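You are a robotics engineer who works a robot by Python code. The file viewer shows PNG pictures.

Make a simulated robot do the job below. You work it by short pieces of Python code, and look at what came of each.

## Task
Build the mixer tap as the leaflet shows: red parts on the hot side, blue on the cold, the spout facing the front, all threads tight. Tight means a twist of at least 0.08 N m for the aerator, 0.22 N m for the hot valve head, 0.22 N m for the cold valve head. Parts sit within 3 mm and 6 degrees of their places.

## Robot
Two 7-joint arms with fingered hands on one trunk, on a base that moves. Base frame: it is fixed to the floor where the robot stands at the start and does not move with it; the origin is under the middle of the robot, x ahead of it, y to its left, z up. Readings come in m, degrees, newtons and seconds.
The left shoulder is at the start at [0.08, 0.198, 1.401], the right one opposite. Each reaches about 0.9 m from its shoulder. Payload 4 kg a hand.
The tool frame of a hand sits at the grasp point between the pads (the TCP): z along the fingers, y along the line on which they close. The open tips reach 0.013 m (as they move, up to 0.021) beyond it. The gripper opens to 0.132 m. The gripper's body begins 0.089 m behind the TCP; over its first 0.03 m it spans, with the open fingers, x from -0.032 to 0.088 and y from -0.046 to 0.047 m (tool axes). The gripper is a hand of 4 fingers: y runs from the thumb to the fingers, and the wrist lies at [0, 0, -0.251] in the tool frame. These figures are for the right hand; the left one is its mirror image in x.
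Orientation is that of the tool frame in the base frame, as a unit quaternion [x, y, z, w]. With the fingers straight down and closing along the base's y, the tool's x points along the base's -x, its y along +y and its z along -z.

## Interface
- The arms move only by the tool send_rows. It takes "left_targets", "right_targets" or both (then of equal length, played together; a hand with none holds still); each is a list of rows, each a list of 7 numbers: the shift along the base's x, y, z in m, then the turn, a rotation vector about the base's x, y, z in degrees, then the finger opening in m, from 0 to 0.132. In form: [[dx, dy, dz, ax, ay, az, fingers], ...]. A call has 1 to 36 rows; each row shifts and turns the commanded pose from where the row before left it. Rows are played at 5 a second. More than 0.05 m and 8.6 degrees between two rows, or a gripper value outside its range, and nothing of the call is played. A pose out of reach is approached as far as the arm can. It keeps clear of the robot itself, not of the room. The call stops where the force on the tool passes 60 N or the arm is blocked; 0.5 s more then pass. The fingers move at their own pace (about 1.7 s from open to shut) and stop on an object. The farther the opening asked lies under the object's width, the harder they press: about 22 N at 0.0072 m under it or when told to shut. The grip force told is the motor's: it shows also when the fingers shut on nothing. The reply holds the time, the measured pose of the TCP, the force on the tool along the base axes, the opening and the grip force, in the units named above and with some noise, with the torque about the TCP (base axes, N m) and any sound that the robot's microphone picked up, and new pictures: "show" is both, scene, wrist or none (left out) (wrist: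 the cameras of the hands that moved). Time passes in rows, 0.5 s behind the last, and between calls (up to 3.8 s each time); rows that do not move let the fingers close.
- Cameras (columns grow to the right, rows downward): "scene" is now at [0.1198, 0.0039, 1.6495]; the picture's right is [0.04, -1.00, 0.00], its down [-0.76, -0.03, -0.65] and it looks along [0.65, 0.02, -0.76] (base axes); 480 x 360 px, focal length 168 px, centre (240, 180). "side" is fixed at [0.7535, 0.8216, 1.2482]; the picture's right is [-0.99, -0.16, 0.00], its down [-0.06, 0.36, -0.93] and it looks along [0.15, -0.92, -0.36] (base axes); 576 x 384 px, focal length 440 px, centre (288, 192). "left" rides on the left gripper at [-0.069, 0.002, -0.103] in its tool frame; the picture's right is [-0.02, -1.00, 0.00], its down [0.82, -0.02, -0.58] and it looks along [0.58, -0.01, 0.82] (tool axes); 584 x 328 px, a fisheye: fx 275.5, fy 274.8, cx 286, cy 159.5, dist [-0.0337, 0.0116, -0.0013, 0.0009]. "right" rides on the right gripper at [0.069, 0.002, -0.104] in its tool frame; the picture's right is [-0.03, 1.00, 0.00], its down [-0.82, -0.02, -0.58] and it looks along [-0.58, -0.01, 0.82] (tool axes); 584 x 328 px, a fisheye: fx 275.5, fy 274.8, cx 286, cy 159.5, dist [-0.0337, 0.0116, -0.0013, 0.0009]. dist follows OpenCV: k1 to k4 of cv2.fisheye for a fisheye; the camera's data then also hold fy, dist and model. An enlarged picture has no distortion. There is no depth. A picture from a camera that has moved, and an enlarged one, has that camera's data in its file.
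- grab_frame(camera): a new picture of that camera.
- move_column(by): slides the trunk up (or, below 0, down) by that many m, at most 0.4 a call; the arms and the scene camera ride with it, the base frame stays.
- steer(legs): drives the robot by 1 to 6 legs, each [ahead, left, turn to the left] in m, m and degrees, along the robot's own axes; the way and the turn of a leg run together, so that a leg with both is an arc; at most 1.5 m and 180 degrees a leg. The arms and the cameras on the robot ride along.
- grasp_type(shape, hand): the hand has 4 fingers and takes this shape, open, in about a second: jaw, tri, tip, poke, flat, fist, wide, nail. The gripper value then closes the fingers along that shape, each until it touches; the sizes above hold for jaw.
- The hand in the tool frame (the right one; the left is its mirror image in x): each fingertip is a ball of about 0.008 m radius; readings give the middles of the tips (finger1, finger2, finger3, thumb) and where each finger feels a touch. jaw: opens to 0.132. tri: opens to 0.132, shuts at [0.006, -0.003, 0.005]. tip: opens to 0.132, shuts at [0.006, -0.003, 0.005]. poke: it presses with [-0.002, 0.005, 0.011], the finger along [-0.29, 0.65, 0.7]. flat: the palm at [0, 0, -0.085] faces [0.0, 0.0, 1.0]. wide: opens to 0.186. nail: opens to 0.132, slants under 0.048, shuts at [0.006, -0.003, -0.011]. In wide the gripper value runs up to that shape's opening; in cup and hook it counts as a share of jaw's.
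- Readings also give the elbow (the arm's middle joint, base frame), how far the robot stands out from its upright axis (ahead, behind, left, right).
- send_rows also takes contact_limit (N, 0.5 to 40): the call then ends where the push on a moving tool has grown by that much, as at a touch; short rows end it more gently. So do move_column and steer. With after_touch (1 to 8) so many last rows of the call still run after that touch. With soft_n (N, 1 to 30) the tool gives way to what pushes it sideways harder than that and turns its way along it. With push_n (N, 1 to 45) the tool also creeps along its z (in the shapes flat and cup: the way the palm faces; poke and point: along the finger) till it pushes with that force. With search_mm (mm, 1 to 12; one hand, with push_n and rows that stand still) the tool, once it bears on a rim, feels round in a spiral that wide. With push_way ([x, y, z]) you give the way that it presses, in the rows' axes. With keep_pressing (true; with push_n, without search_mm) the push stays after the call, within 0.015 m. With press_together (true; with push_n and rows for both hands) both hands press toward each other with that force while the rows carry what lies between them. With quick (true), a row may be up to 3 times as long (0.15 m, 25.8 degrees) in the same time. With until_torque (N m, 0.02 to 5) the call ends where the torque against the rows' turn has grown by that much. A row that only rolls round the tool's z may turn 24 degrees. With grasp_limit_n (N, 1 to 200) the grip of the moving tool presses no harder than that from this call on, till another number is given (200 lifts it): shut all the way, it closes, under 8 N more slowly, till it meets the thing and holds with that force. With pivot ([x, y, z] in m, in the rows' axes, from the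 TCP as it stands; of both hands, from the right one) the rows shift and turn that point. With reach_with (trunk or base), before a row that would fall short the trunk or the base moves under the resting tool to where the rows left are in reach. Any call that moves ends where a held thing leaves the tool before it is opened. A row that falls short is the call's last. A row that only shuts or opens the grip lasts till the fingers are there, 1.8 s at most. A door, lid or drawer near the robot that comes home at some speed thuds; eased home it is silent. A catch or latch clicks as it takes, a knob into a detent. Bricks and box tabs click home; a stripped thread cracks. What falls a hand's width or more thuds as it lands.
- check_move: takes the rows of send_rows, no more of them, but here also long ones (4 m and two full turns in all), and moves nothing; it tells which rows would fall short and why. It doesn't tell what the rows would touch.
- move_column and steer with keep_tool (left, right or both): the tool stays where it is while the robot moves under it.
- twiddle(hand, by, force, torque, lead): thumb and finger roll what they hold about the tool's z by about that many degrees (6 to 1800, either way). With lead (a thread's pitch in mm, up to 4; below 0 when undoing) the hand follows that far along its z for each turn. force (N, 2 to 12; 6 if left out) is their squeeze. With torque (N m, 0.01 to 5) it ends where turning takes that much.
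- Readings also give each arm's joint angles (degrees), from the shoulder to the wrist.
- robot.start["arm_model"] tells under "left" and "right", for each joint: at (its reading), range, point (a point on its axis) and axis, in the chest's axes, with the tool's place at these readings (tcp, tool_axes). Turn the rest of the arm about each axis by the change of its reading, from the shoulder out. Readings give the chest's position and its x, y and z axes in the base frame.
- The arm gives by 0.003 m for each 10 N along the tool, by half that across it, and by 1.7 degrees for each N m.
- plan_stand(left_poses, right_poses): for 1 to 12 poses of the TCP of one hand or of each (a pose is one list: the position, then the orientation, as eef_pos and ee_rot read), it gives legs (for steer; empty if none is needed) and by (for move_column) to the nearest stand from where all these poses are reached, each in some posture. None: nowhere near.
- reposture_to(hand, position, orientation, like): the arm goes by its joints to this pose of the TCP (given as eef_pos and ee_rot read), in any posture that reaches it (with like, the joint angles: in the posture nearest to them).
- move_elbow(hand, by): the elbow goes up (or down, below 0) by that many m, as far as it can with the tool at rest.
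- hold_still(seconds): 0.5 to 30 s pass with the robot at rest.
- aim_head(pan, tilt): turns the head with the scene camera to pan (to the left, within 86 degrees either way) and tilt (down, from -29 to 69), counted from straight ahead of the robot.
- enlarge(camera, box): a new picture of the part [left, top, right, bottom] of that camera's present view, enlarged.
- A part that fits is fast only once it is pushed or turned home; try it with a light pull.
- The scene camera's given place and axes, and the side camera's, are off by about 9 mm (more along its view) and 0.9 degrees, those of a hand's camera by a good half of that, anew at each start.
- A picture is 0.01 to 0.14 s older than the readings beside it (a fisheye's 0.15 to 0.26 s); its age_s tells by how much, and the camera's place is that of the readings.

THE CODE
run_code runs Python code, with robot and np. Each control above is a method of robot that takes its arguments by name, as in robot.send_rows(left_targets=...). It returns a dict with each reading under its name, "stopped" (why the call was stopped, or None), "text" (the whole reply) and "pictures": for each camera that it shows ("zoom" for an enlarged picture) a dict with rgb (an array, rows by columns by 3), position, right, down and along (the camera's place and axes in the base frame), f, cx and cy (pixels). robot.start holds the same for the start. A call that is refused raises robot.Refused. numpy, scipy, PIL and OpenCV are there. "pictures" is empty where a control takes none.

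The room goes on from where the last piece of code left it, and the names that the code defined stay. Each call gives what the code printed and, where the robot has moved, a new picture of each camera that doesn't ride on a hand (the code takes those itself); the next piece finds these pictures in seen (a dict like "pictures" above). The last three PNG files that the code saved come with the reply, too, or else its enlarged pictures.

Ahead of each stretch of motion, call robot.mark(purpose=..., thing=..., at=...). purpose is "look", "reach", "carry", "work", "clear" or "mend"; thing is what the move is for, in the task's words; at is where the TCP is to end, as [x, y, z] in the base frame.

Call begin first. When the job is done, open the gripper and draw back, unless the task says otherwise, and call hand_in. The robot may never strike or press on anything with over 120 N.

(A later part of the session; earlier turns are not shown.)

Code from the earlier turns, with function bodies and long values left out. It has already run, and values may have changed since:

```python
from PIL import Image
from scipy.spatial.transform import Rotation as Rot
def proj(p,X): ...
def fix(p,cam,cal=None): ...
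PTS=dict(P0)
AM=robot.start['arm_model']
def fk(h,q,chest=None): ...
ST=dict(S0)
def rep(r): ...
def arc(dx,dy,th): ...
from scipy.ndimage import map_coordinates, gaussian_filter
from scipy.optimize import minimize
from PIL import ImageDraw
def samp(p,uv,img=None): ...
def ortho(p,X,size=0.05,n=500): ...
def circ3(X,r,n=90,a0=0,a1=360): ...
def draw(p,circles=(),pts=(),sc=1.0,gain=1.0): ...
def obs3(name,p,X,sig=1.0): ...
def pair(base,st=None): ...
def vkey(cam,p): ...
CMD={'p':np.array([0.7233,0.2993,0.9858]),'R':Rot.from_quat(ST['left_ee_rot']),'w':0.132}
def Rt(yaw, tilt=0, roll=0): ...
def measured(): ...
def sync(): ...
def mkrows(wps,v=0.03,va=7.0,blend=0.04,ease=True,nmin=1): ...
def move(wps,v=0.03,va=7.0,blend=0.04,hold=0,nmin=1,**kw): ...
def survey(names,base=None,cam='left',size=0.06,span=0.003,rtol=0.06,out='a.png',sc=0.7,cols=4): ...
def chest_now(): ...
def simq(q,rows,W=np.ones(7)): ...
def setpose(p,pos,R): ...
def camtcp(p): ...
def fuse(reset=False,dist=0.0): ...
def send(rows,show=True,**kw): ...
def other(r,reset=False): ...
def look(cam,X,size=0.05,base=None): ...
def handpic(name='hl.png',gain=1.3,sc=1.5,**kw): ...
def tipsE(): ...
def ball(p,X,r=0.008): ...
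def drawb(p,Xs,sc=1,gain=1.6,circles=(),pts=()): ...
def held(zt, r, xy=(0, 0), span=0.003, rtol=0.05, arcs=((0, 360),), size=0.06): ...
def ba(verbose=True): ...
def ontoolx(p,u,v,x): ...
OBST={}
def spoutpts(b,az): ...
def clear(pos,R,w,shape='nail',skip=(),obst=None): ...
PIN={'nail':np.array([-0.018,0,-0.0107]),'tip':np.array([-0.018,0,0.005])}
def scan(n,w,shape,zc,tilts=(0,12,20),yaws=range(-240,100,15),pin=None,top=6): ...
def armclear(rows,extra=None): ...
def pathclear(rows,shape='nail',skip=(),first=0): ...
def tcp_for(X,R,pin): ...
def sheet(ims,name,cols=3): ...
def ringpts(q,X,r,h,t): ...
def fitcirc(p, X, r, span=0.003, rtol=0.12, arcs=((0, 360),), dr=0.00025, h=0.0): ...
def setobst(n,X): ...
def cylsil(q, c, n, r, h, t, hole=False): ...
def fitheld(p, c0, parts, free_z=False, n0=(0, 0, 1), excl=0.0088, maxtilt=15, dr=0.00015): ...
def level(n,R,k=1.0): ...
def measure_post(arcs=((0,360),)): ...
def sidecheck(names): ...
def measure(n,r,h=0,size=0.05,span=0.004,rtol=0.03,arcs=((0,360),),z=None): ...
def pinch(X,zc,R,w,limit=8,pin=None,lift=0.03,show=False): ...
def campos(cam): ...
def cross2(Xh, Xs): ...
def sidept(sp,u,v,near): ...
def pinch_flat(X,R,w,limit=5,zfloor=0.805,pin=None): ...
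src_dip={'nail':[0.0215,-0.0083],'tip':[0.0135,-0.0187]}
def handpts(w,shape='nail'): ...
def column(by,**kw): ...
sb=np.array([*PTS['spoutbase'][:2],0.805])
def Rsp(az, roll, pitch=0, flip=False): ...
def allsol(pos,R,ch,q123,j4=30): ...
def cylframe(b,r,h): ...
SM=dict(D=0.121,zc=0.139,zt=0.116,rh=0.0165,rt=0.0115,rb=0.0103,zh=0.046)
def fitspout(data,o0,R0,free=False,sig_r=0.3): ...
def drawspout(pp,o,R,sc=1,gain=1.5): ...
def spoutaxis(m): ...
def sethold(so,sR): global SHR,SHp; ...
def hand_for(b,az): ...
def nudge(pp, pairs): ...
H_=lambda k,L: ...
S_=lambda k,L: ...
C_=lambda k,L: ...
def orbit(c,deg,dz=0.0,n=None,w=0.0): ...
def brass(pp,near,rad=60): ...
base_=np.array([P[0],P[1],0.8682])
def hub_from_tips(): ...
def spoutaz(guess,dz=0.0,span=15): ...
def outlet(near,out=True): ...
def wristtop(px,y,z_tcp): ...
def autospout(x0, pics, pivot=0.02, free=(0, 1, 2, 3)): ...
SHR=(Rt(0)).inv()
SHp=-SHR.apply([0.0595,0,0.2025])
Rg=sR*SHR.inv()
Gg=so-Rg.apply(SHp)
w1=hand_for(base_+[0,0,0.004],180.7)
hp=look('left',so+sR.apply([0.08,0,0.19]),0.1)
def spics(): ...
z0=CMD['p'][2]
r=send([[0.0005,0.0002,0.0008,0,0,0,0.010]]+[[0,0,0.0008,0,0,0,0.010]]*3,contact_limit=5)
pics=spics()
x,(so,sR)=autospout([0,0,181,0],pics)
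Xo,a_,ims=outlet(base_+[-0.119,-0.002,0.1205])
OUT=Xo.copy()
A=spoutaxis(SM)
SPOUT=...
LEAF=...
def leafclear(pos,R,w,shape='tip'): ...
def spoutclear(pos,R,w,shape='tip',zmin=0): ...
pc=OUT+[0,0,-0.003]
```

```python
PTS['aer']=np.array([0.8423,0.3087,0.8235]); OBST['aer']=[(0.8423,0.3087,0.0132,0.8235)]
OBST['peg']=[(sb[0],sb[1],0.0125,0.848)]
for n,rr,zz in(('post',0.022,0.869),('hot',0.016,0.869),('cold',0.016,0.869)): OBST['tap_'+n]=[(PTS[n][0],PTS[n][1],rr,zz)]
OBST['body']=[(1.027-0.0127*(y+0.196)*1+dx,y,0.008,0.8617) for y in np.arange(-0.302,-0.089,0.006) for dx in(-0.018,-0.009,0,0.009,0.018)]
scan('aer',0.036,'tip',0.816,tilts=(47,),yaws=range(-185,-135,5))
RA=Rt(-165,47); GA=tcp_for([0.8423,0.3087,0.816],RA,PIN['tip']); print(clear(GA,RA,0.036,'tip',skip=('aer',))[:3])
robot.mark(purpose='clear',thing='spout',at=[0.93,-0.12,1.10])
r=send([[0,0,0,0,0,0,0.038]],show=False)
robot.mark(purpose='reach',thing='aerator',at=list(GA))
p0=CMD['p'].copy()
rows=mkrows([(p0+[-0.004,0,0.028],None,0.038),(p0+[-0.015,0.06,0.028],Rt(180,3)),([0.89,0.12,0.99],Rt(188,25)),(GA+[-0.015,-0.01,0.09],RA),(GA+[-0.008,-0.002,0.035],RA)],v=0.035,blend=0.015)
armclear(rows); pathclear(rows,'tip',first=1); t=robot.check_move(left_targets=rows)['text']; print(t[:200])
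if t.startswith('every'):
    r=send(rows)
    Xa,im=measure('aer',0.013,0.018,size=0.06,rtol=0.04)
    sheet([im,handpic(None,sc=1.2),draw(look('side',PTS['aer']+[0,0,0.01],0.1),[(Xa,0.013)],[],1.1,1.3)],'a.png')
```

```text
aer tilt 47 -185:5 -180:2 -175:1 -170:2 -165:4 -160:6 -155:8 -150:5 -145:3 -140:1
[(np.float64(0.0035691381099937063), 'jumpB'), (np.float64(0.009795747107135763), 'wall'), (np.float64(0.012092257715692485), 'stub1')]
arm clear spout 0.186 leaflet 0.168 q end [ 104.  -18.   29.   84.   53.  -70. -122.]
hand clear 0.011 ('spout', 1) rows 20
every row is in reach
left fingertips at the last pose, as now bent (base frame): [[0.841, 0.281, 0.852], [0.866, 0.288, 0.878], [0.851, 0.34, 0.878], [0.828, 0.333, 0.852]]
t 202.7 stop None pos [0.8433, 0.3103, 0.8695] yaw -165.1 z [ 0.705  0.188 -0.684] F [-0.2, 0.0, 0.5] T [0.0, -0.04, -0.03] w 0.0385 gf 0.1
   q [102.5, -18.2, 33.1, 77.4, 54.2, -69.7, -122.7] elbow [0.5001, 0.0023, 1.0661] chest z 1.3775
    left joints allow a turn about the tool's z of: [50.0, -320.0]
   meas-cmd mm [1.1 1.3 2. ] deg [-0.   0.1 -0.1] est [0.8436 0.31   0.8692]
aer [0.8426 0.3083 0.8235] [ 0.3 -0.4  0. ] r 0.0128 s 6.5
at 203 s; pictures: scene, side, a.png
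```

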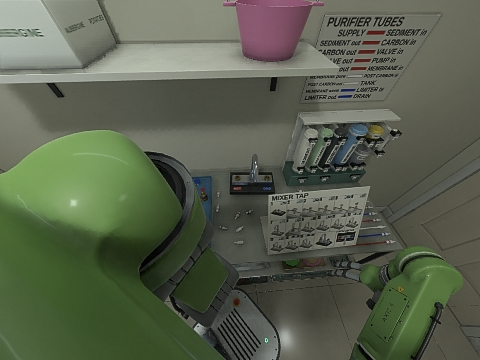

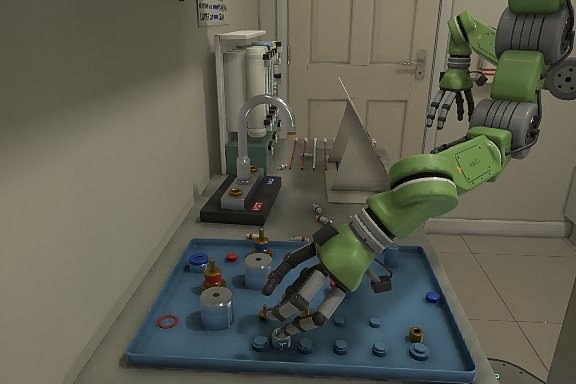

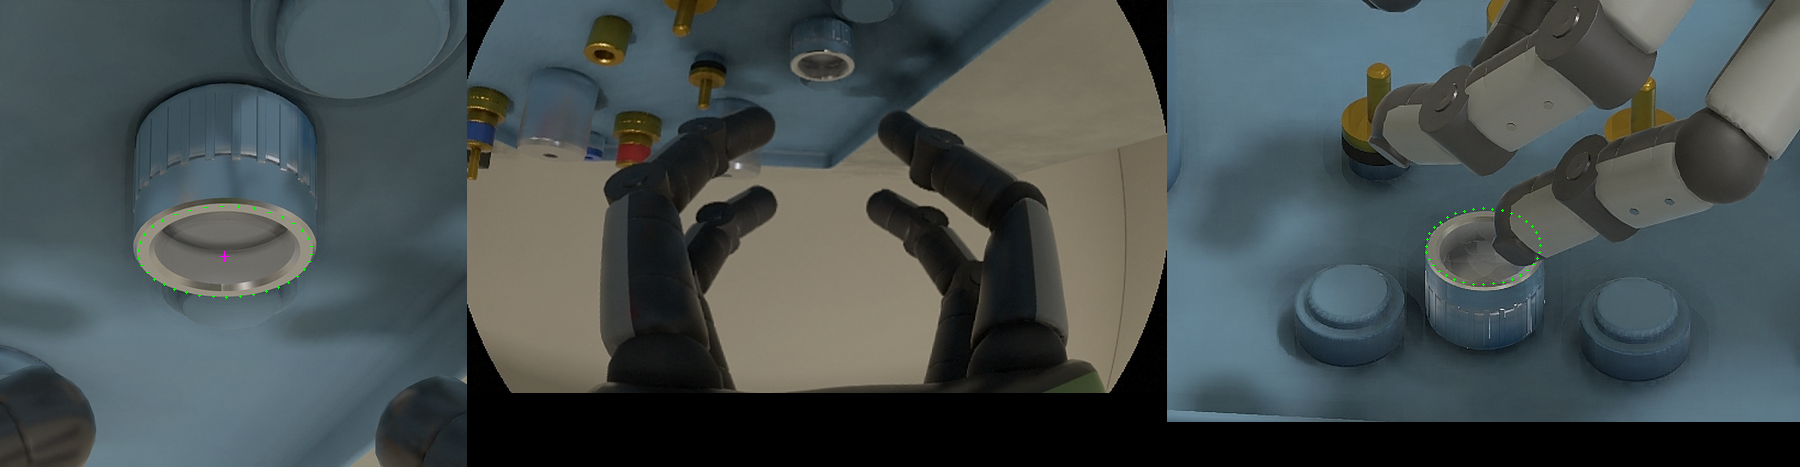

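```python
RA=Rt(-158,47); Xa=np.array([0.8426,0.3085,0.8155]); GA=tcp_for(Xa,RA,PIN['tip'])
r=move([(GA+[-0.003,-0.001,0.012],RA,0.038)],v=0.012,va=4,show=False)
r=move([(GA,RA,0.038)],v=0.005,contact_limit=3)
if not r['stopped']:
    r=send([[0,0,0,0,0,0,0.015]]*2); print(ST['left_fingertips'])
    robot.mark(purpose='carry',thing='aerator to the spout outlet',at=list(OUT))
    r=move([(CMD['p']+[0,0,0.04],None,0.015)],v=0.012)
    AER=[(0.0128,0.0165,False,0.0005),(0.0105,0.0,True,0.0005)]
    c0=CMD['p']+CMD['R'].apply(PIN['tip'])+[0,0,0.007]; a2=look('left',c0-[0,0,0.006],0.045)
    cc,nn,im=fitheld(a2,c0,AER[:1],free_z=True)
    sheet([im.resize((440,440)),draw(look('side',c0,0.07),[(cc,0.0128)],[cc],1.15,1.4)],'a.png')
```

```text
t 205.1 stop None pos [0.8495, 0.3104, 0.8321] yaw -158.0 z [ 0.677  0.274 -0.683] F [0.8, 0.0, -0.2] T [-0.02, 0.01, -0.03] w 0.0385 gf 0.0
   q [98.7, -17.0, 29.1, 74.1, 46.1, -56.3, -119.7] elbow [0.4994, -0.0014, 1.0598] chest z 1.3775
    left joints allow a turn about the tool's z of: [50.0, -320.0]
   meas-cmd mm [-1.  -0.6 -0.1] deg [-0.1  0.1  0.1] est [0.8503 0.3115 0.832 ]
t 206.2 stop None pos [0.8495, 0.3105, 0.8323] yaw -158.0 z [ 0.677  0.274 -0.683] F [-0.4, -0.6, -0.3] T [-0.02, 0.02, 0.02] w 0.0224 gf 22.2
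   q [98.7, -17.0, 29.1, 74.1, 46.1, -56.3, -119.7] elbow [0.4994, -0.0014, 1.0598] chest z 1.3775
    left_mean force: [-0.31, 0.0, 0.0] | left_touch: [[-0.0181, 0.0123, 0.0046], -, -, [-0.0184, -0.0127, 0.0041]] | left joints allow a turn about the tool's z of: [50.0, -320.0]
   meas-cmd mm [-0.6 -0.3  0.1] deg [-0.  0.  0.] est [0.8501 0.3115 0.832 ]
[[-0.0185, 0.0179, 0.0042], [0.0183, 0.0052, -0.001], [0.0182, -0.0049, 0.0007], [-0.0191, -0.0183, 0.0037]]
t 207.6 stop None pos [0.8495, 0.3104, 0.8732] yaw -158.0 z [ 0.677  0.274 -0.683] F [0.3, -0.1, -0.3] T [0.0, -0.04, 0.0] w 0.0224 gf 22.3
   q [98.5, -20.5, 34.1, 79.3, 45.4, -63.3, -113.0] elbow [0.4973, -0.0024, 1.0649] chest z 1.3775
    left_touch: [[-0.018, 0.0124, 0.004], -, -, [-0.0195, -0.0127, 0.0041]] | left joints allow a turn about the tool's z of: [60.0, -310.0]
   meas-cmd mm [-0.2 -0.7  1.1] deg [-0.  0. -0.] est [0.85   0.3113 0.8723]
held c(tool mm) [-10.38  -1.61   3.95] axis tilt [-5.5 -2.8] score 3.5
at 208 s; pictures: scene, side, a.png
```

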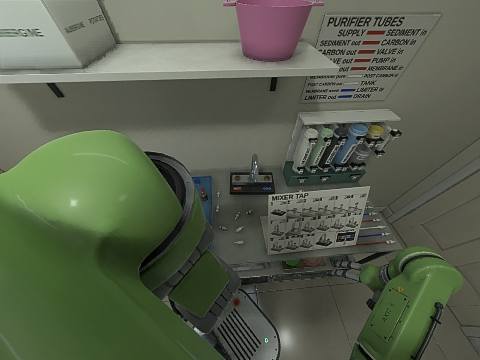

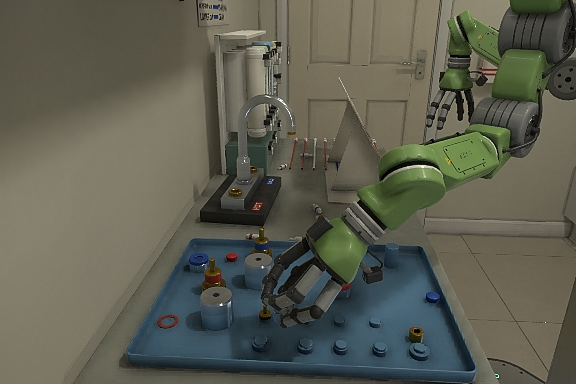

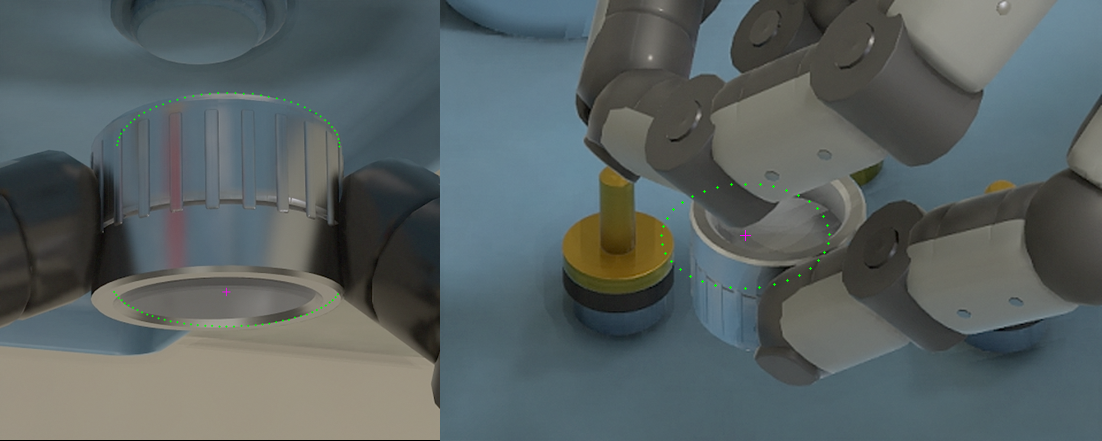

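```python
import inspect
for k,v in OBST.items(): print(k,len(v),np.round(np.array(v)[:2],4).tolist())
```

```text
shroudA 1 [[0.9514, 0.2744, 0.0235, 0.8534]]
shroudB 1 [[0.9107, 0.16, 0.0235, 0.8531]]
handleB 1 [[1.0323, 0.1309, 0.018, 0.8278]]
handleR 1 [[0.7671, 0.1684, 0.018, 0.8279]]
capR 1 [[0.98, 0.0928, 0.011, 0.8167]]
capB 1 [[0.6137, 0.1672, 0.011, 0.8159]]
aer 1 [[0.8423, 0.3087, 0.0132, 0.8235]]
seatA 1 [[0.8495, 0.2129, 0.0095, 0.8207]]
seatB 1 [[0.6513, 0.2691, 0.0095, 0.8208]]
fibA 1 [[1.0269, 0.2901, 0.016, 0.8074]]
fibB 1 [[0.7655, 0.0997, 0.016, 0.807]]
headR 3 [[0.9816, 0.1984, 0.004, 0.8686], [0.9816, 0.1984, 0.0135, 0.8486]]
headB 3 [[0.9241, 0.0744, 0.004, 0.8687], [0.9241, 0.0744, 0.0135, 0.8487]]
jumpA 2 [[0.878, 0.2598, 0.003, 0.8325], [0.878, 0.2598, 0.009, 0.8215]]
jumpB 2 [[0.8139, 0.2533, 0.003, 0.8325], [0.8139, 0.2533, 0.009, 0.8215]]
stub0 2 [[0.8731, 0.3181, 0.009, 0.815], [0.8731, 0.3181, 0.0125, 0.812]]
stub1 2 [[0.808, 0.3125, 0.009, 0.815], [0.808, 0.3125, 0.0125, 0.812]]
stub2 1 [[0.7582, 0.3089, 0.0105, 0.816]]
stub3 1 [[0.7032, 0.3042, 0.0105, 0.816]]
stub4 1 [[0.649, 0.3008, 0.015, 0.816]]
stub5 1 [[0.762, 0.2495, 0.008, 0.816]]
stubW 1 [[0.71, 0.2444, 0.008, 0.812]]
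wall 480 [[1.0526, 0.3805, 0.002, 0.818], [1.0528, 0.3777, 0.002, 0.818]]
peg 1 [[0.6748, 0.0603, 0.0125, 0.848]]
tap_post 1 [[1.0266, -0.1957, 0.022, 0.869]]
tap_hot 1 [[1.0255, -0.1108, 0.016, 0.869]]
tap_cold 1 [[1.0277, -0.2807, 0.016, 0.869]]
body 180 [[1.0103, -0.302, 0.008, 0.8617], [1.0193, -0.302, 0.008, 0.8617]]
at 208 s; pictures: none, as the robot has not moved
```

```python
del OBST['aer']
pc=CMD['p']+CMD['R'].apply(PIN['tip'])
p=look('left',pc,0.07)
s1_=look('side',OUT,0.12)
s2_=look('side',pc,0.12)
sheet([handpic(None,sc=1.3),draw(p,[(pc+[0,0,0.007],0.0128)],[pc],0.8,1.6),draw(s1_,[(OUT,0.0097)],[],1,1.4),draw(s2_,[(pc+[0,0,0.007],0.0128)],[pc],1,1.4)],'a.png',2)
print(p['rgb'].shape,s1_['rgb'].shape)
```

```text
(584, 584, 3) (384, 576, 3)
at 208 s; pictures: a.png
```

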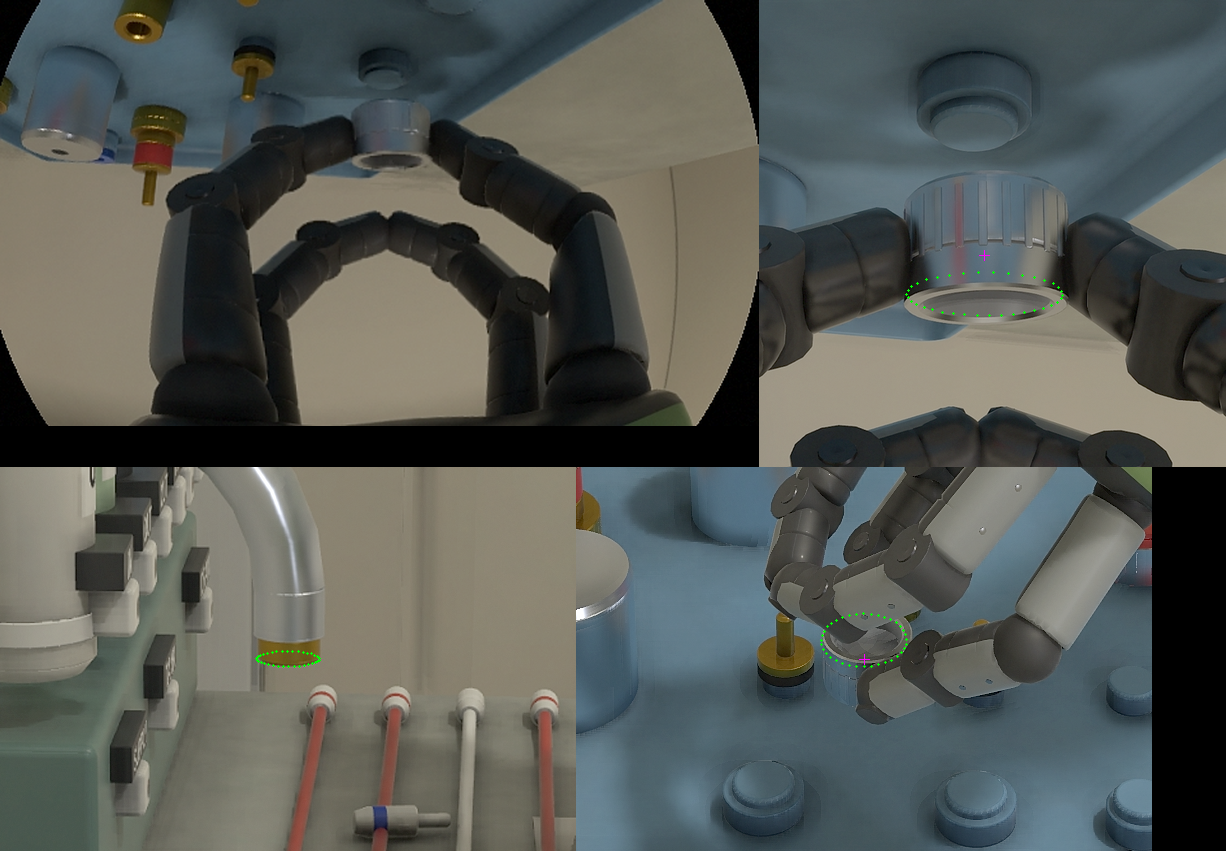

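```python
def grid(im,step=50):
    im=im.copy(); D=ImageDraw.Draw(im)
    for x in range(0,im.width,step): D.line([x,0,x,6],fill=(255,255,0)); D.text((x+2,6),str(x),fill=(255,255,0))
    for y in range(0,im.height,step): D.line([0,y,6,y],fill=(255,255,0)); D.text((8,y),str(y),fill=(255,255,0))
    return im
def fitrings(pics,c0,rings,span=0.002,zspan=0.002,n=(0,0,1),dr=0.00015):
    # pics: list of (picture, [(r,dz,a0,a1),...]) arcs in world azimuth; common centre
    data=[]
    for p,arcs in pics:
        q=fix(p,p['cam']); img=gaussian_filter(p['rgb'].astype(float),(1,1,0)); P_=[];T_=[]
        for r,dz,a0,a1 in arcs:
            t=np.radians(np.arange(a0,a1,3)); P_.append(np.stack([r*np.cos(t),r*np.sin(t),0*t+dz],1)); T_.append(np.stack([-np.sin(t),np.cos(t),0*t],1))
        data.append((p,q,img,np.concatenate(P_),np.concatenate(T_)))
    def sc(c,px):
        s=0
        for p,q,img,P_,T_ in data:
            a=proj(q,c+P_); b=proj(q,c+P_+T_*1e-4); d=b-a; d/=np.linalg.norm(d,axis=1)[:,None]; nn=np.stack([-d[:,1],d[:,0]],1)*px
            s+=np.mean(np.sqrt(np.linalg.norm(samp(p,a+nn,img)-samp(p,a-nn,img),axis=1)+1))
        return -s
    cand=[(sc(c0+[a,b,c],2),(a,b,c)) for a in np.arange(-span,span+1e-9,span/5) for b in np.arange(-span,span+1e-9,span/5) for c in np.arange(-zspan,zspan+1e-9,zspan/5)]
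    cand.sort(); res=[]
    for s,d in cand[:4]:
        x0=c0+d; m=minimize(sc,x0,args=(1.5,),method='Nelder-Mead',options=dict(initial_simplex=[x0]+[x0+np.eye(3)[k]*0.0003 for k in range(3)],xatol=1e-5,fatol=1e-3)); res.append((m.fun,m.x))
    res.sort(key=lambda a:a[0]); return res[0][1],-res[0][0]
p=look('left',pc+[0,0,0.003],0.04); s2_=look('side',pc+[0,0,0.003],0.05)
ct=pc+[0,0,0.008]
sheet([grid(draw(p,[(ct,0.0128)],[ct],1.3,1.6)),grid(draw(s2_,[(ct,0.0128)],[ct],1.8,1.5))],'a.png',2)
print(src_dip, AM['left']['range'])
```

```text
{'nail': [0.0215, -0.0083], 'tip': [0.0115, -0.0205]} [[-107.0, 107.0], [-66.0, 124.0], [-26.0, 95.0], [2.0, 147.0], [-164.0, 164.0], [-164.0, 164.0], [-172, 172]]
at 208 s; pictures: a.png
```

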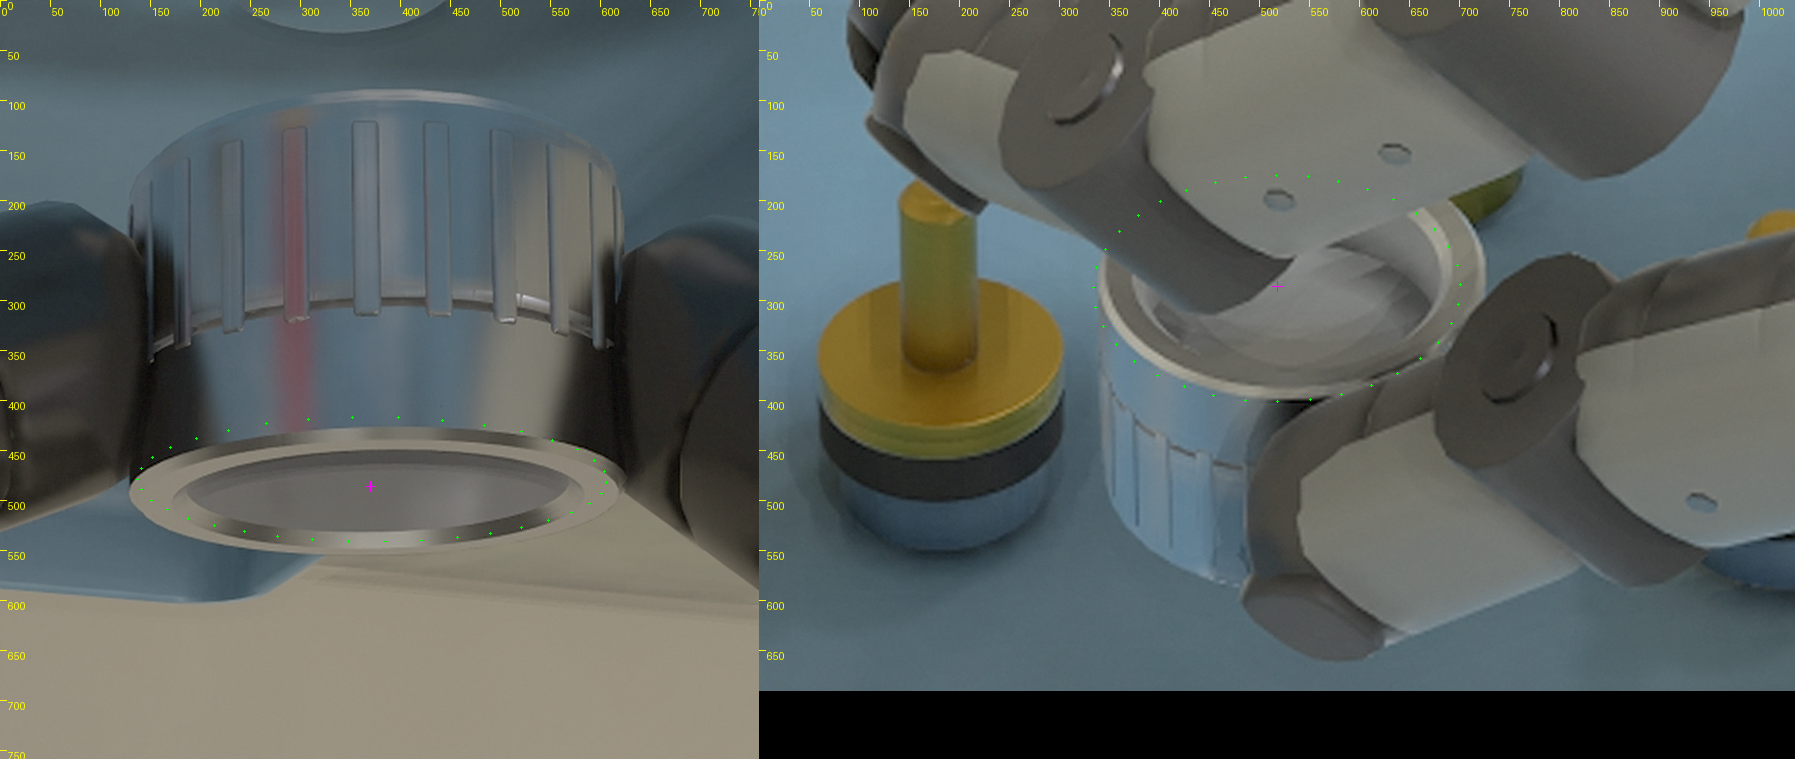

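```python
c1,s=fitrings([(p,[(0.0135,0,0,360)]),(s2_,[(0.0135,0,-30,100),(0.0135,0,170,215)])],ct+[-0.001,0,0],None)
print(np.round((c1-ct)*1000,2),s, 'tool',np.round(CMD['R'].inv().apply(c1-CMD['p'])*1000,2))
sheet([grid(draw(p,[(c1,0.0135),(c1-[0,0,0.017],0.0135)],[c1],1.0,1.6)),grid(draw(s2_,[(c1,0.0135),(c1-[0,0,0.017],0.0135)],[c1],1.5,1.5))],'a.png',2)
AERT=CMD['R'].inv().apply(c1-CMD['p'])
Rq=Rt(-190,47)
pre=tcp_for(OUT+[0,0,-0.045],Rq,AERT)
wps=[(CMD['p']+[0,-0.03,0.05],Rt(-160,47),0.020),(pre+[-0.005,0.10,0],Rt(-186,47)),(pre,Rq)]
rows=mkrows(wps,v=0.04,blend=0.05)
pathclear(rows,'tip',first=1); armclear(rows)
# orbit check
sv=(CMD['p'].copy(),CMD['R'])
CMD['p'],CMD['R']=tcp_for(OUT,Rq,AERT),Rq
rows_all=rows+[[0,0,0.045,0,0,0,0.02]]+orbit(OUT,-80,w=0.02)
CMD['p'],CMD['R']=tcp_for(OUT,Rt(-270,47),AERT),Rt(-270,47)
ro=orbit(OUT,180,n=18,w=0.02)
CMD['p'],CMD['R']=sv
qs=simq(ST['left_joint angles'],rows_all+ro)
for i,q in enumerate(qs[-19:]):
    az=90+10*i; R=Rt(az,47); pos=tcp_for(OUT+[0,0,0.003],R,AERT); pts=fk('left',q,chest_now())[2]
    print(az,np.round(q),'leaf %.3f'%leafclear(pos,R,0.04),'spout %.3f'%spoutclear(pos,R,0.04,zmin=1.04),'elbow',np.round(pts[3],3))
print(armclear(rows_all+ro)[-19:].round(3).T)
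```

```text
[-1.6  -0.32  1.28] 10.053431395131348 tool [-12.31  -0.29  -2.51]
hand clear -0.008 ('spout', 13) rows 16
arm clear spout 0.150 leaflet 0.052 q end [ 13. -33.  45.  93.   1. -72. -45.]
90 [  45.  -10.   51.   67.   96. -127. -122.] leaf 0.092 spout 0.002 elbow [ 0.595 -0.015  1.11 ]
100 [  45.  -16.   51.   75.   88. -117. -120.] leaf 0.087 spout 0.008 elbow [ 0.566 -0.016  1.1  ]
110 [  44.  -22.   51.   82.   79. -107. -117.] leaf 0.084 spout 0.013 elbow [ 0.537 -0.016  1.093]
120 [  41.  -27.   50.   89.   69.  -97. -112.] leaf 0.083 spout 0.016 elbow [ 0.51  -0.017  1.088]
130 [  38.  -31.   50.   94.   58.  -88. -106.] leaf 0.082 spout 0.017 elbow [ 0.486 -0.015  1.086]
140 [ 32. -35.  49.  98.  45. -79. -96.] leaf 0.070 spout 0.019 elbow [ 0.467 -0.011  1.086]
150 [ 26. -37.  49. 100.  30. -73. -83.] leaf 0.058 spout 0.020 elbow [ 0.456 -0.005  1.087]
160 [ 19. -38.  49. 101.  14. -72. -65.] leaf 0.046 spout 0.021 elbow [ 0.455 -0.     1.087]
170 [ 12. -36.  50. 100.   0. -75. -47.] leaf 0.034 spout 0.022 elbow [ 0.463 -0.001  1.087]
180 [  6. -33.  50.  96.  -9. -83. -29.] leaf 0.027 spout 0.024 elbow [ 0.477 -0.009  1.087]
190 [  1. -29.  50.  91. -14. -93. -14.] leaf 0.016 spout 0.023 elbow [ 0.495 -0.024  1.087]
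200 [  -2.  -24.   50.   85.  -16. -104.   -0.] leaf 0.015 spout 0.022 elbow [ 0.513 -0.045  1.09 ]
210 [  -4.  -17.   50.   78.  -15. -115.   13.] leaf 0.021 spout 0.021 elbow [ 0.532 -0.069  1.096]
220 [  -4.  -10.   49.   71.  -12. -126.   26.] leaf 0.028 spout 0.019 elbow [ 0.552 -0.093  1.105]
230 [  -4.   -3.   48.   62.   -7. -137.   40.] leaf 0.034 spout 0.018 elbow [ 0.573 -0.117  1.117]
240 [  -3.    4.   47.   53.    2. -149.   57.] leaf 0.044 spout 0.016 elbow [ 0.595 -0.138  1.133]
250 [  -2.   11.   48.   41.   15. -161.   76.] leaf 0.059 spout 0.014 elbow [ 0.619 -0.156  1.158]
260 [   0.   17.   60.   12.   23. -163.   93.] leaf 0.071 spout 0.009 elbow [ 0.643 -0.171  1.216]
270 [   4.   32.   46.    4.   28. -163.  104.] leaf 0.084 spout 0.003 elbow [ 0.682 -0.185  1.236]
arm clear spout 0.135 leaflet 0.039 q end [   4.   32.   46.    4.   28. -163.  104.]
[[0.156 0.163 0.169 0.173 0.177 0.181 0.183 0.185 0.186 0.188 0.188 0.189 0.188 0.186 0.18  0.172 0.164 0.16  0.135]
 [0.182 0.183 0.18  0.173 0.161 0.144 0.126 0.109 0.093 0.08  0.072 0.069 0.063 0.054 0.046 0.04  0.039 0.06  0.065]]
at 208 s; pictures: a.png
```

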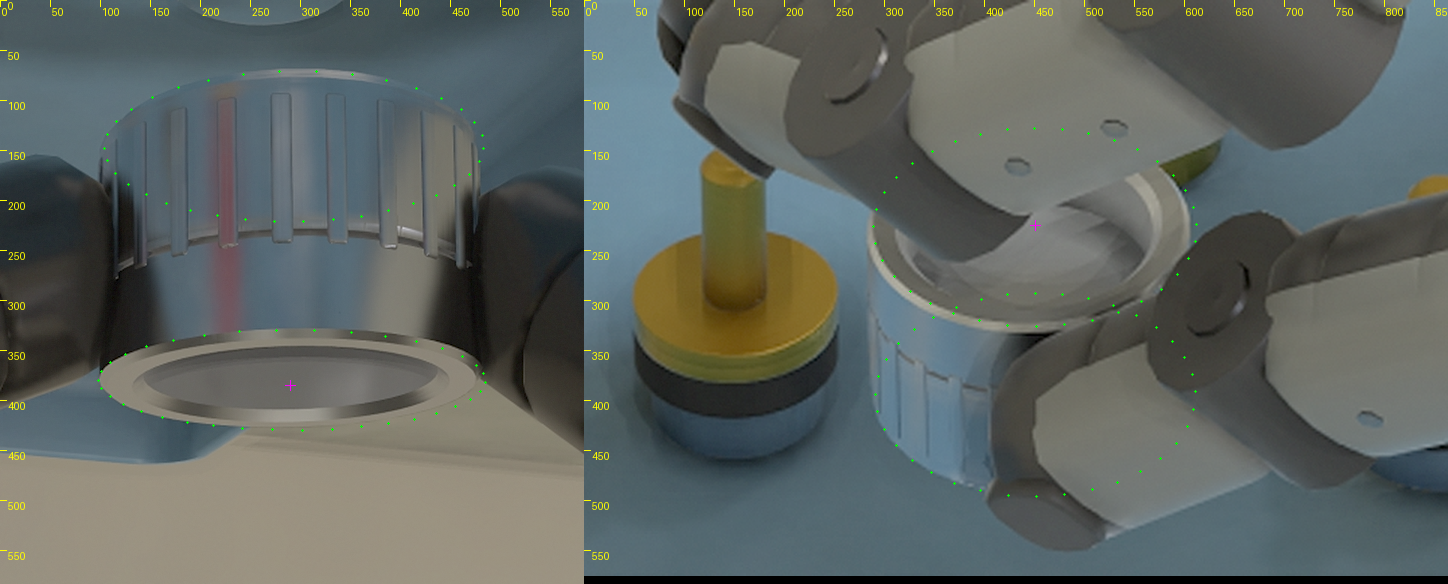

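```python
AERT=AERT+Rt(0,47).inv().apply([0,0,0])
Rq=Rt(160,47); back=np.array([np.cos(np.radians(160)),np.sin(np.radians(160)),0])
pre=tcp_for(OUT+[0,0,-0.040],Rq,AERT)
wps=[(CMD['p']+[0,-0.03,0.05],Rt(-160,47),0.020),(pre+back*0.035+[0,0.06,-0.014],Rt(163,47)),(pre+back*0.025+[0,0,-0.014],Rq),(pre,Rq)]
rows=mkrows(wps,v=0.036,blend=0.025)
pathclear(rows,'tip',first=1); armclear(rows)
p_,R_=CMD['p'].copy(),CMD['R']; 
for row in rows:
    p_=p_+row[:3]; R_=Rot.from_rotvec(np.radians(row[3:6]))*R_
    print(np.round(p_,3),'%.3f %.3f'%(leafclear(p_,R_,0.02),spoutclear(p_,R_,0.02)),end=' | ')
print(robot.check_move(left_targets=rows)['text'])
```

```text
hand clear 0.013 ('spout', 15) rows 18
arm clear spout 0.151 leaflet 0.074 q end [ 19. -34.  45.  94.  14. -69. -64.]
[0.85  0.304 0.884] 0.438 0.430 | [0.85  0.289 0.908] 0.426 0.417 | [0.852 0.263 0.923] 0.407 0.394 | [0.854 0.229 0.925] 0.383 0.362 | [0.857 0.195 0.926] 0.359 0.329 | [0.86  0.161 0.928] 0.334 0.296 | [0.863 0.127 0.929] 0.308 0.263 | [0.865 0.093 0.931] 0.283 0.231 | [0.868 0.059 0.932] 0.256 0.199 | [0.871 0.025 0.934] 0.226 0.167 | [ 0.874 -0.009  0.936] 0.196 0.136 | [ 0.877 -0.043  0.937] 0.167 0.106 | [ 0.879 -0.077  0.939] 0.138 0.077 | [ 0.882 -0.111  0.94 ] 0.111 0.049 | [ 0.886 -0.145  0.941] 0.085 0.023 | [ 0.892 -0.177  0.942] 0.065 0.013 | [ 0.905 -0.197  0.948] 0.052 0.014 | [ 0.916 -0.201  0.955] 0.049 0.014 | every row is in reach
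left fingertips at the last pose, as now bent (base frame): [[0.901, -0.215, 0.938], [0.925, -0.21, 0.968], [0.929, -0.2, 0.968], [0.913, -0.181, 0.938]]
at 208 s; pictures: scene, side
```

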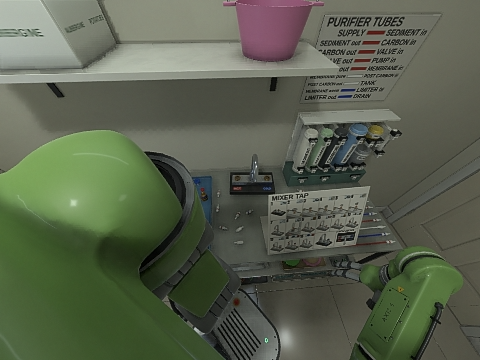

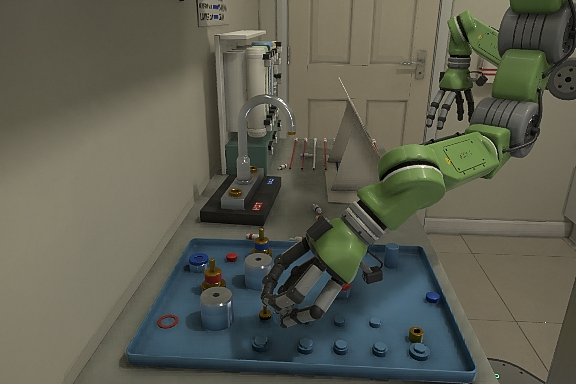

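```python
robot.mark(purpose='carry',thing='aerator',at=[float(x) for x in tcp_for(OUT,Rq,AERT)])
r=send(rows,grasp_limit_n=200)
print(ST['left_fingertips'],ST['left_touch'])
ct=CMD['p']+CMD['R'].apply(AERT); print(ct)
mid=(ct+OUT)/2
p=look('left',mid,0.09); s2_=look('side',mid,0.09)
sheet([grid(draw(p,[(ct,0.0135),(OUT,0.0097)],[ct],1.2,1.6)),grid(draw(s2_,[(ct,0.0135),(OUT,0.0097)],[ct],1.8,1.5))],'a.png',2)
```

```text
t 210.8 stop stopped in row 13 (left hand): the arm was blocked (arm near the robot's body); the commanded pose is now the measured one pos [0.8728, -0.0002, 0.9362] yaw 174.0 z [ 0.727 -0.057 -0.685] F [-1.3, 0.1, -1.1] T [-0.01, 0.0, 0.02] w 0.0213 gf 3.0
   q [53.8, -46.6, 41.6, 104.8, 29.1, -63.6, -90.0] elbow [0.3845, -0.0329, 1.0927] chest z 1.3778
    left_touch: [[-0.017, 0.0143, 0.005], -, -, [-0.0187, -0.0131, 0.0054]] | left joints allow a turn about the tool's z of: [80.0, -60.0] | stops so far: 1 | stopped in row 13 (left hand): the arm was blocked (arm near the robot's body); the commanded pose is now the measured one
   meas-cmd mm [-43.1 200.5 -18.6] deg [ 0.8  0.1 14.9] est [ 0.8733 -0.0004  0.9363]
[[-0.0177, 0.0199, 0.0049], [0.0174, 0.0126, 0.0037], [0.0179, -0.0135, 0.0042], [-0.0196, -0.0186, 0.005]] [[-0.017, 0.0143, 0.005], None, None, [-0.0187, -0.0131, 0.0054]]
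[0.8631 0.0008 0.9291]
at 211 s; pictures: scene, side, a.png
```

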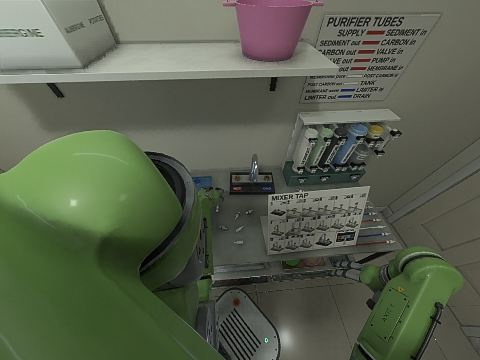

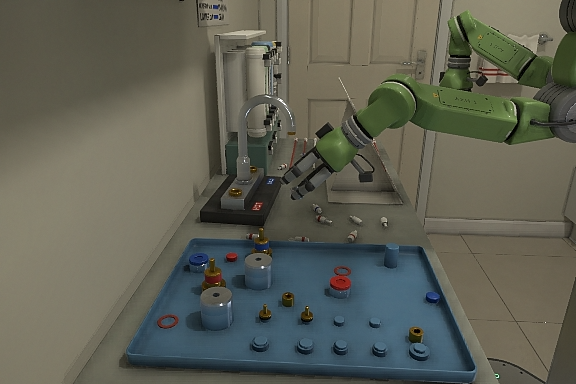

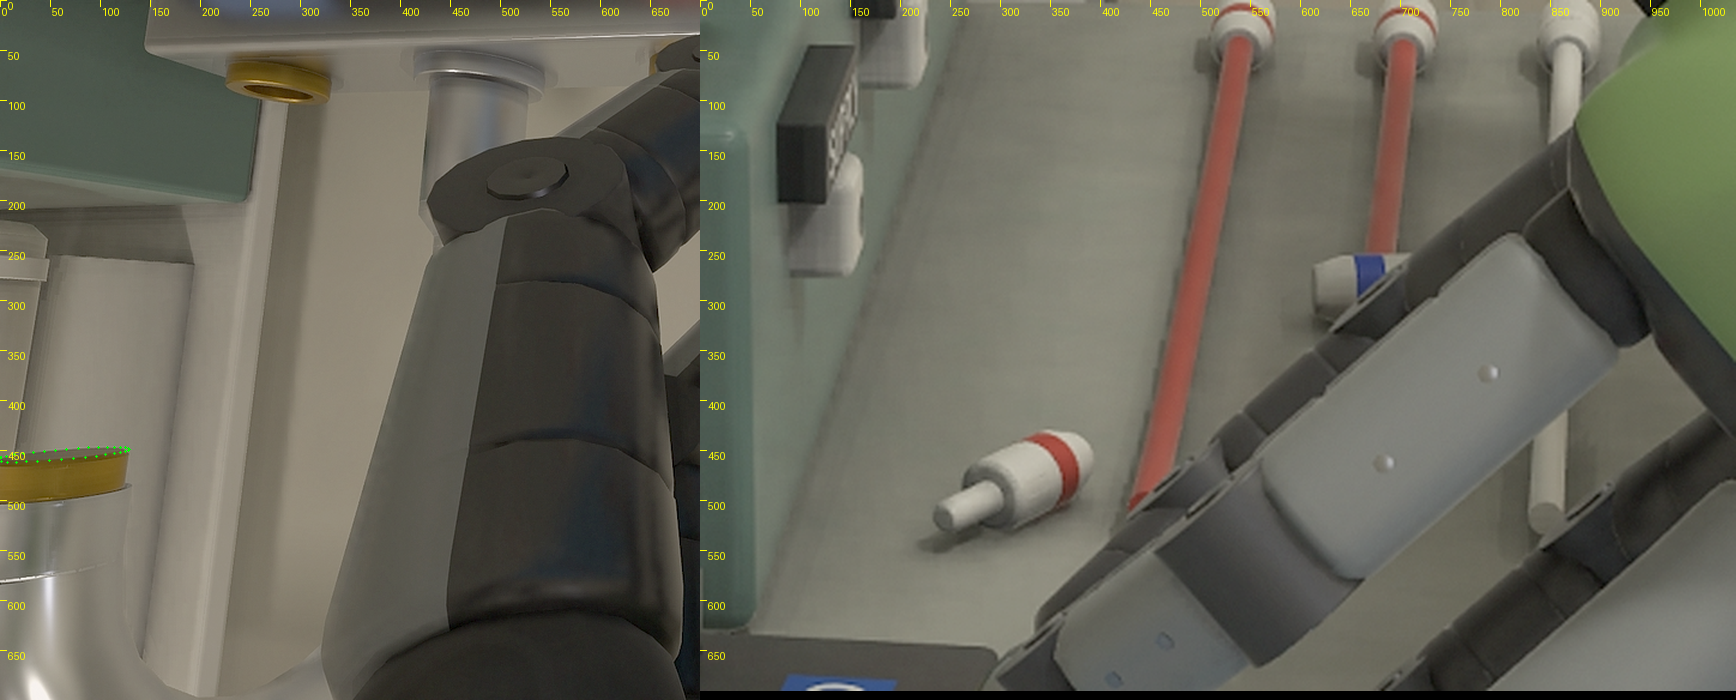

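```python
print(CMD['w'],ST['left_gripper_width'])
p=look('left',ct,0.05); s2_=look('side',ct,0.07)
sheet([grid(draw(p,[(ct,0.0135)],[ct],1.0,1.6)),grid(draw(s2_,[(ct,0.0135)],[ct],1.5,1.5))],'a.png',2)
Rq=Rt(150,47); back=np.array([np.cos(np.radians(150)),np.sin(np.radians(150)),0])
pre=tcp_for(OUT+[0,0,-0.040],Rq,AERT)
wps=[(CMD['p']+[0.025,-0.05,0.0],Rt(155,47),0.017),(pre+back*0.035+[0,0.015,-0.014],Rq),(pre,Rq)]
rows=mkrows(wps,v=0.025,va=6,blend=0.02)
pathclear(rows,'tip'); armclear(rows)
for q in simq(ST['left_joint angles'],rows): print(np.round(q),np.round(fk('left',q,chest_now())[2][3],3))
print(robot.check_move(left_targets=rows)['text'])
```

```text
0.02 0.0213
hand clear 0.009 ('spout', 10) rows 12
arm clear spout 0.145 leaflet 0.094 q end [ 26. -33.  45.  93.  28. -69. -84.]
[ 54. -46.  42. 104.  32. -65. -93.] [ 0.389 -0.033  1.091]
[ 55. -44.  42. 103.  37. -67. -98.] [ 0.398 -0.032  1.088]
[  55.  -42.   42.  101.   43.  -70. -103.] [ 0.411 -0.031  1.085]
[  55.  -40.   42.   99.   48.  -74. -108.] [ 0.423 -0.029  1.082]
[  52.  -39.   42.   99.   47.  -73. -107.] [ 0.424 -0.025  1.082]
[  47.  -40.   42.   99.   44.  -71. -104.] [ 0.421 -0.02   1.083]
[  42.  -40.   42.  100.   40.  -69. -100.] [ 0.419 -0.014  1.083]
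[ 37. -40.  43.  99.  37. -68. -96.] [ 0.421 -0.008  1.083]
[ 33. -39.  43.  99.  34. -67. -92.] [ 0.426 -0.004  1.083]
[ 29. -37.  44.  97.  31. -67. -88.] [ 0.44  -0.004  1.082]
[ 27. -34.  45.  95.  29. -69. -85.] [ 0.457 -0.008  1.081]
[ 26. -33.  45.  93.  28. -69. -84.] [ 0.465 -0.011  1.08 ]
every row is in reach
left fingertips at the last pose, as now bent (base frame): [[0.897, -0.214, 0.937], [0.922, -0.22, 0.964], [0.935, -0.197, 0.964], [0.916, -0.18, 0.936]]
at 211 s; pictures: scene, side, a.png
```

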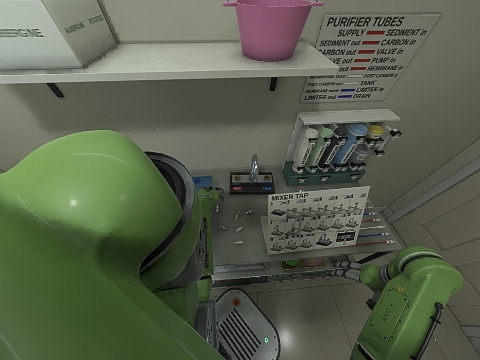

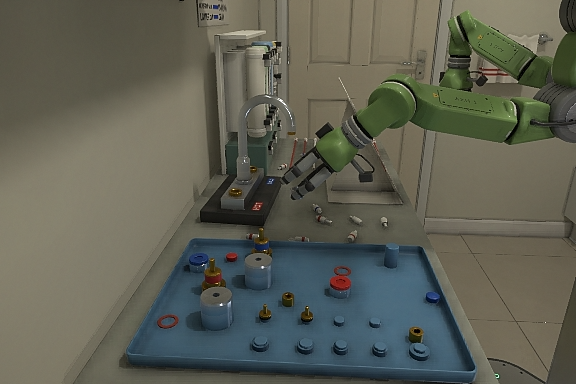

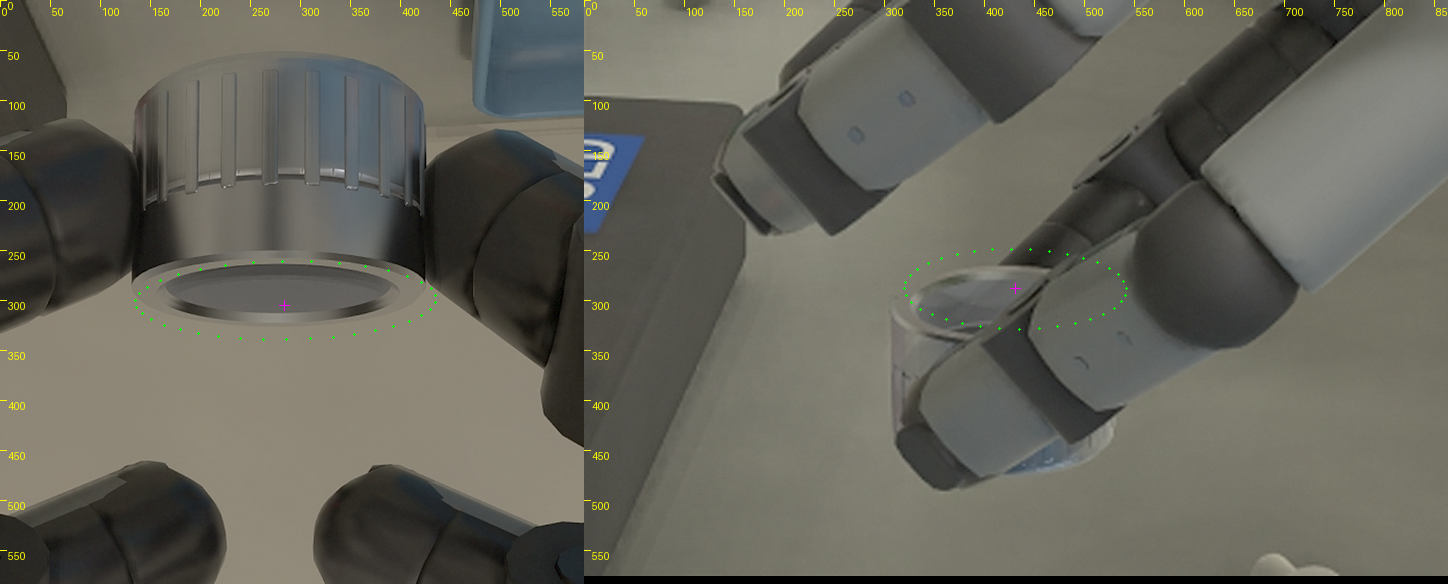

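```python
r=send(rows)
print(ST['left_fingertips'],ST['left_touch'])
ct=CMD['p']+CMD['R'].apply(AERT); print(ct)
mid=(ct+OUT)/2
p=look('left',mid,0.09); s2_=look('side',mid,0.12)
sheet([grid(draw(p,[(ct,0.0135),(OUT,0.0097)],[ct],1.2,1.6)),grid(draw(s2_,[(ct,0.0135),(OUT,0.0097)],[ct],1.8,1.5))],'a.png',2)
```

```text
t 213.8 stop None pos [0.9156, -0.2025, 0.9535] yaw 149.8 z [ 0.635 -0.366 -0.681] F [-0.1, -0.4, 0.0] T [-0.02, 0.0, 0.01] w 0.0186 gf 4.8
   q [26.1, -32.8, 45.0, 93.0, 28.5, -69.3, -83.4] elbow [0.4667, -0.0097, 1.0791] chest z 1.3778
    left_touch: [[-0.0183, 0.0138, 0.0049], -, -, [-0.0194, -0.0123, 0.005]] | left joints allow a turn about the tool's z of: [90.0, -220.0] | stops so far: 1
   meas-cmd mm [-0.   0.4 -1.3] deg [ 0.  -0.1  0. ] est [ 0.9156 -0.2022  0.9541]
[[-0.018, 0.0184, 0.0045], [0.0179, 0.008, 0.0024], [0.0178, -0.0094, 0.0012], [-0.0196, -0.0186, 0.005]] [[-0.0183, 0.0138, 0.0049], None, None, [-0.0194, -0.0123, 0.005]]
[ 0.9069 -0.1969  0.9468]
at 214 s; pictures: scene, side, a.png
```

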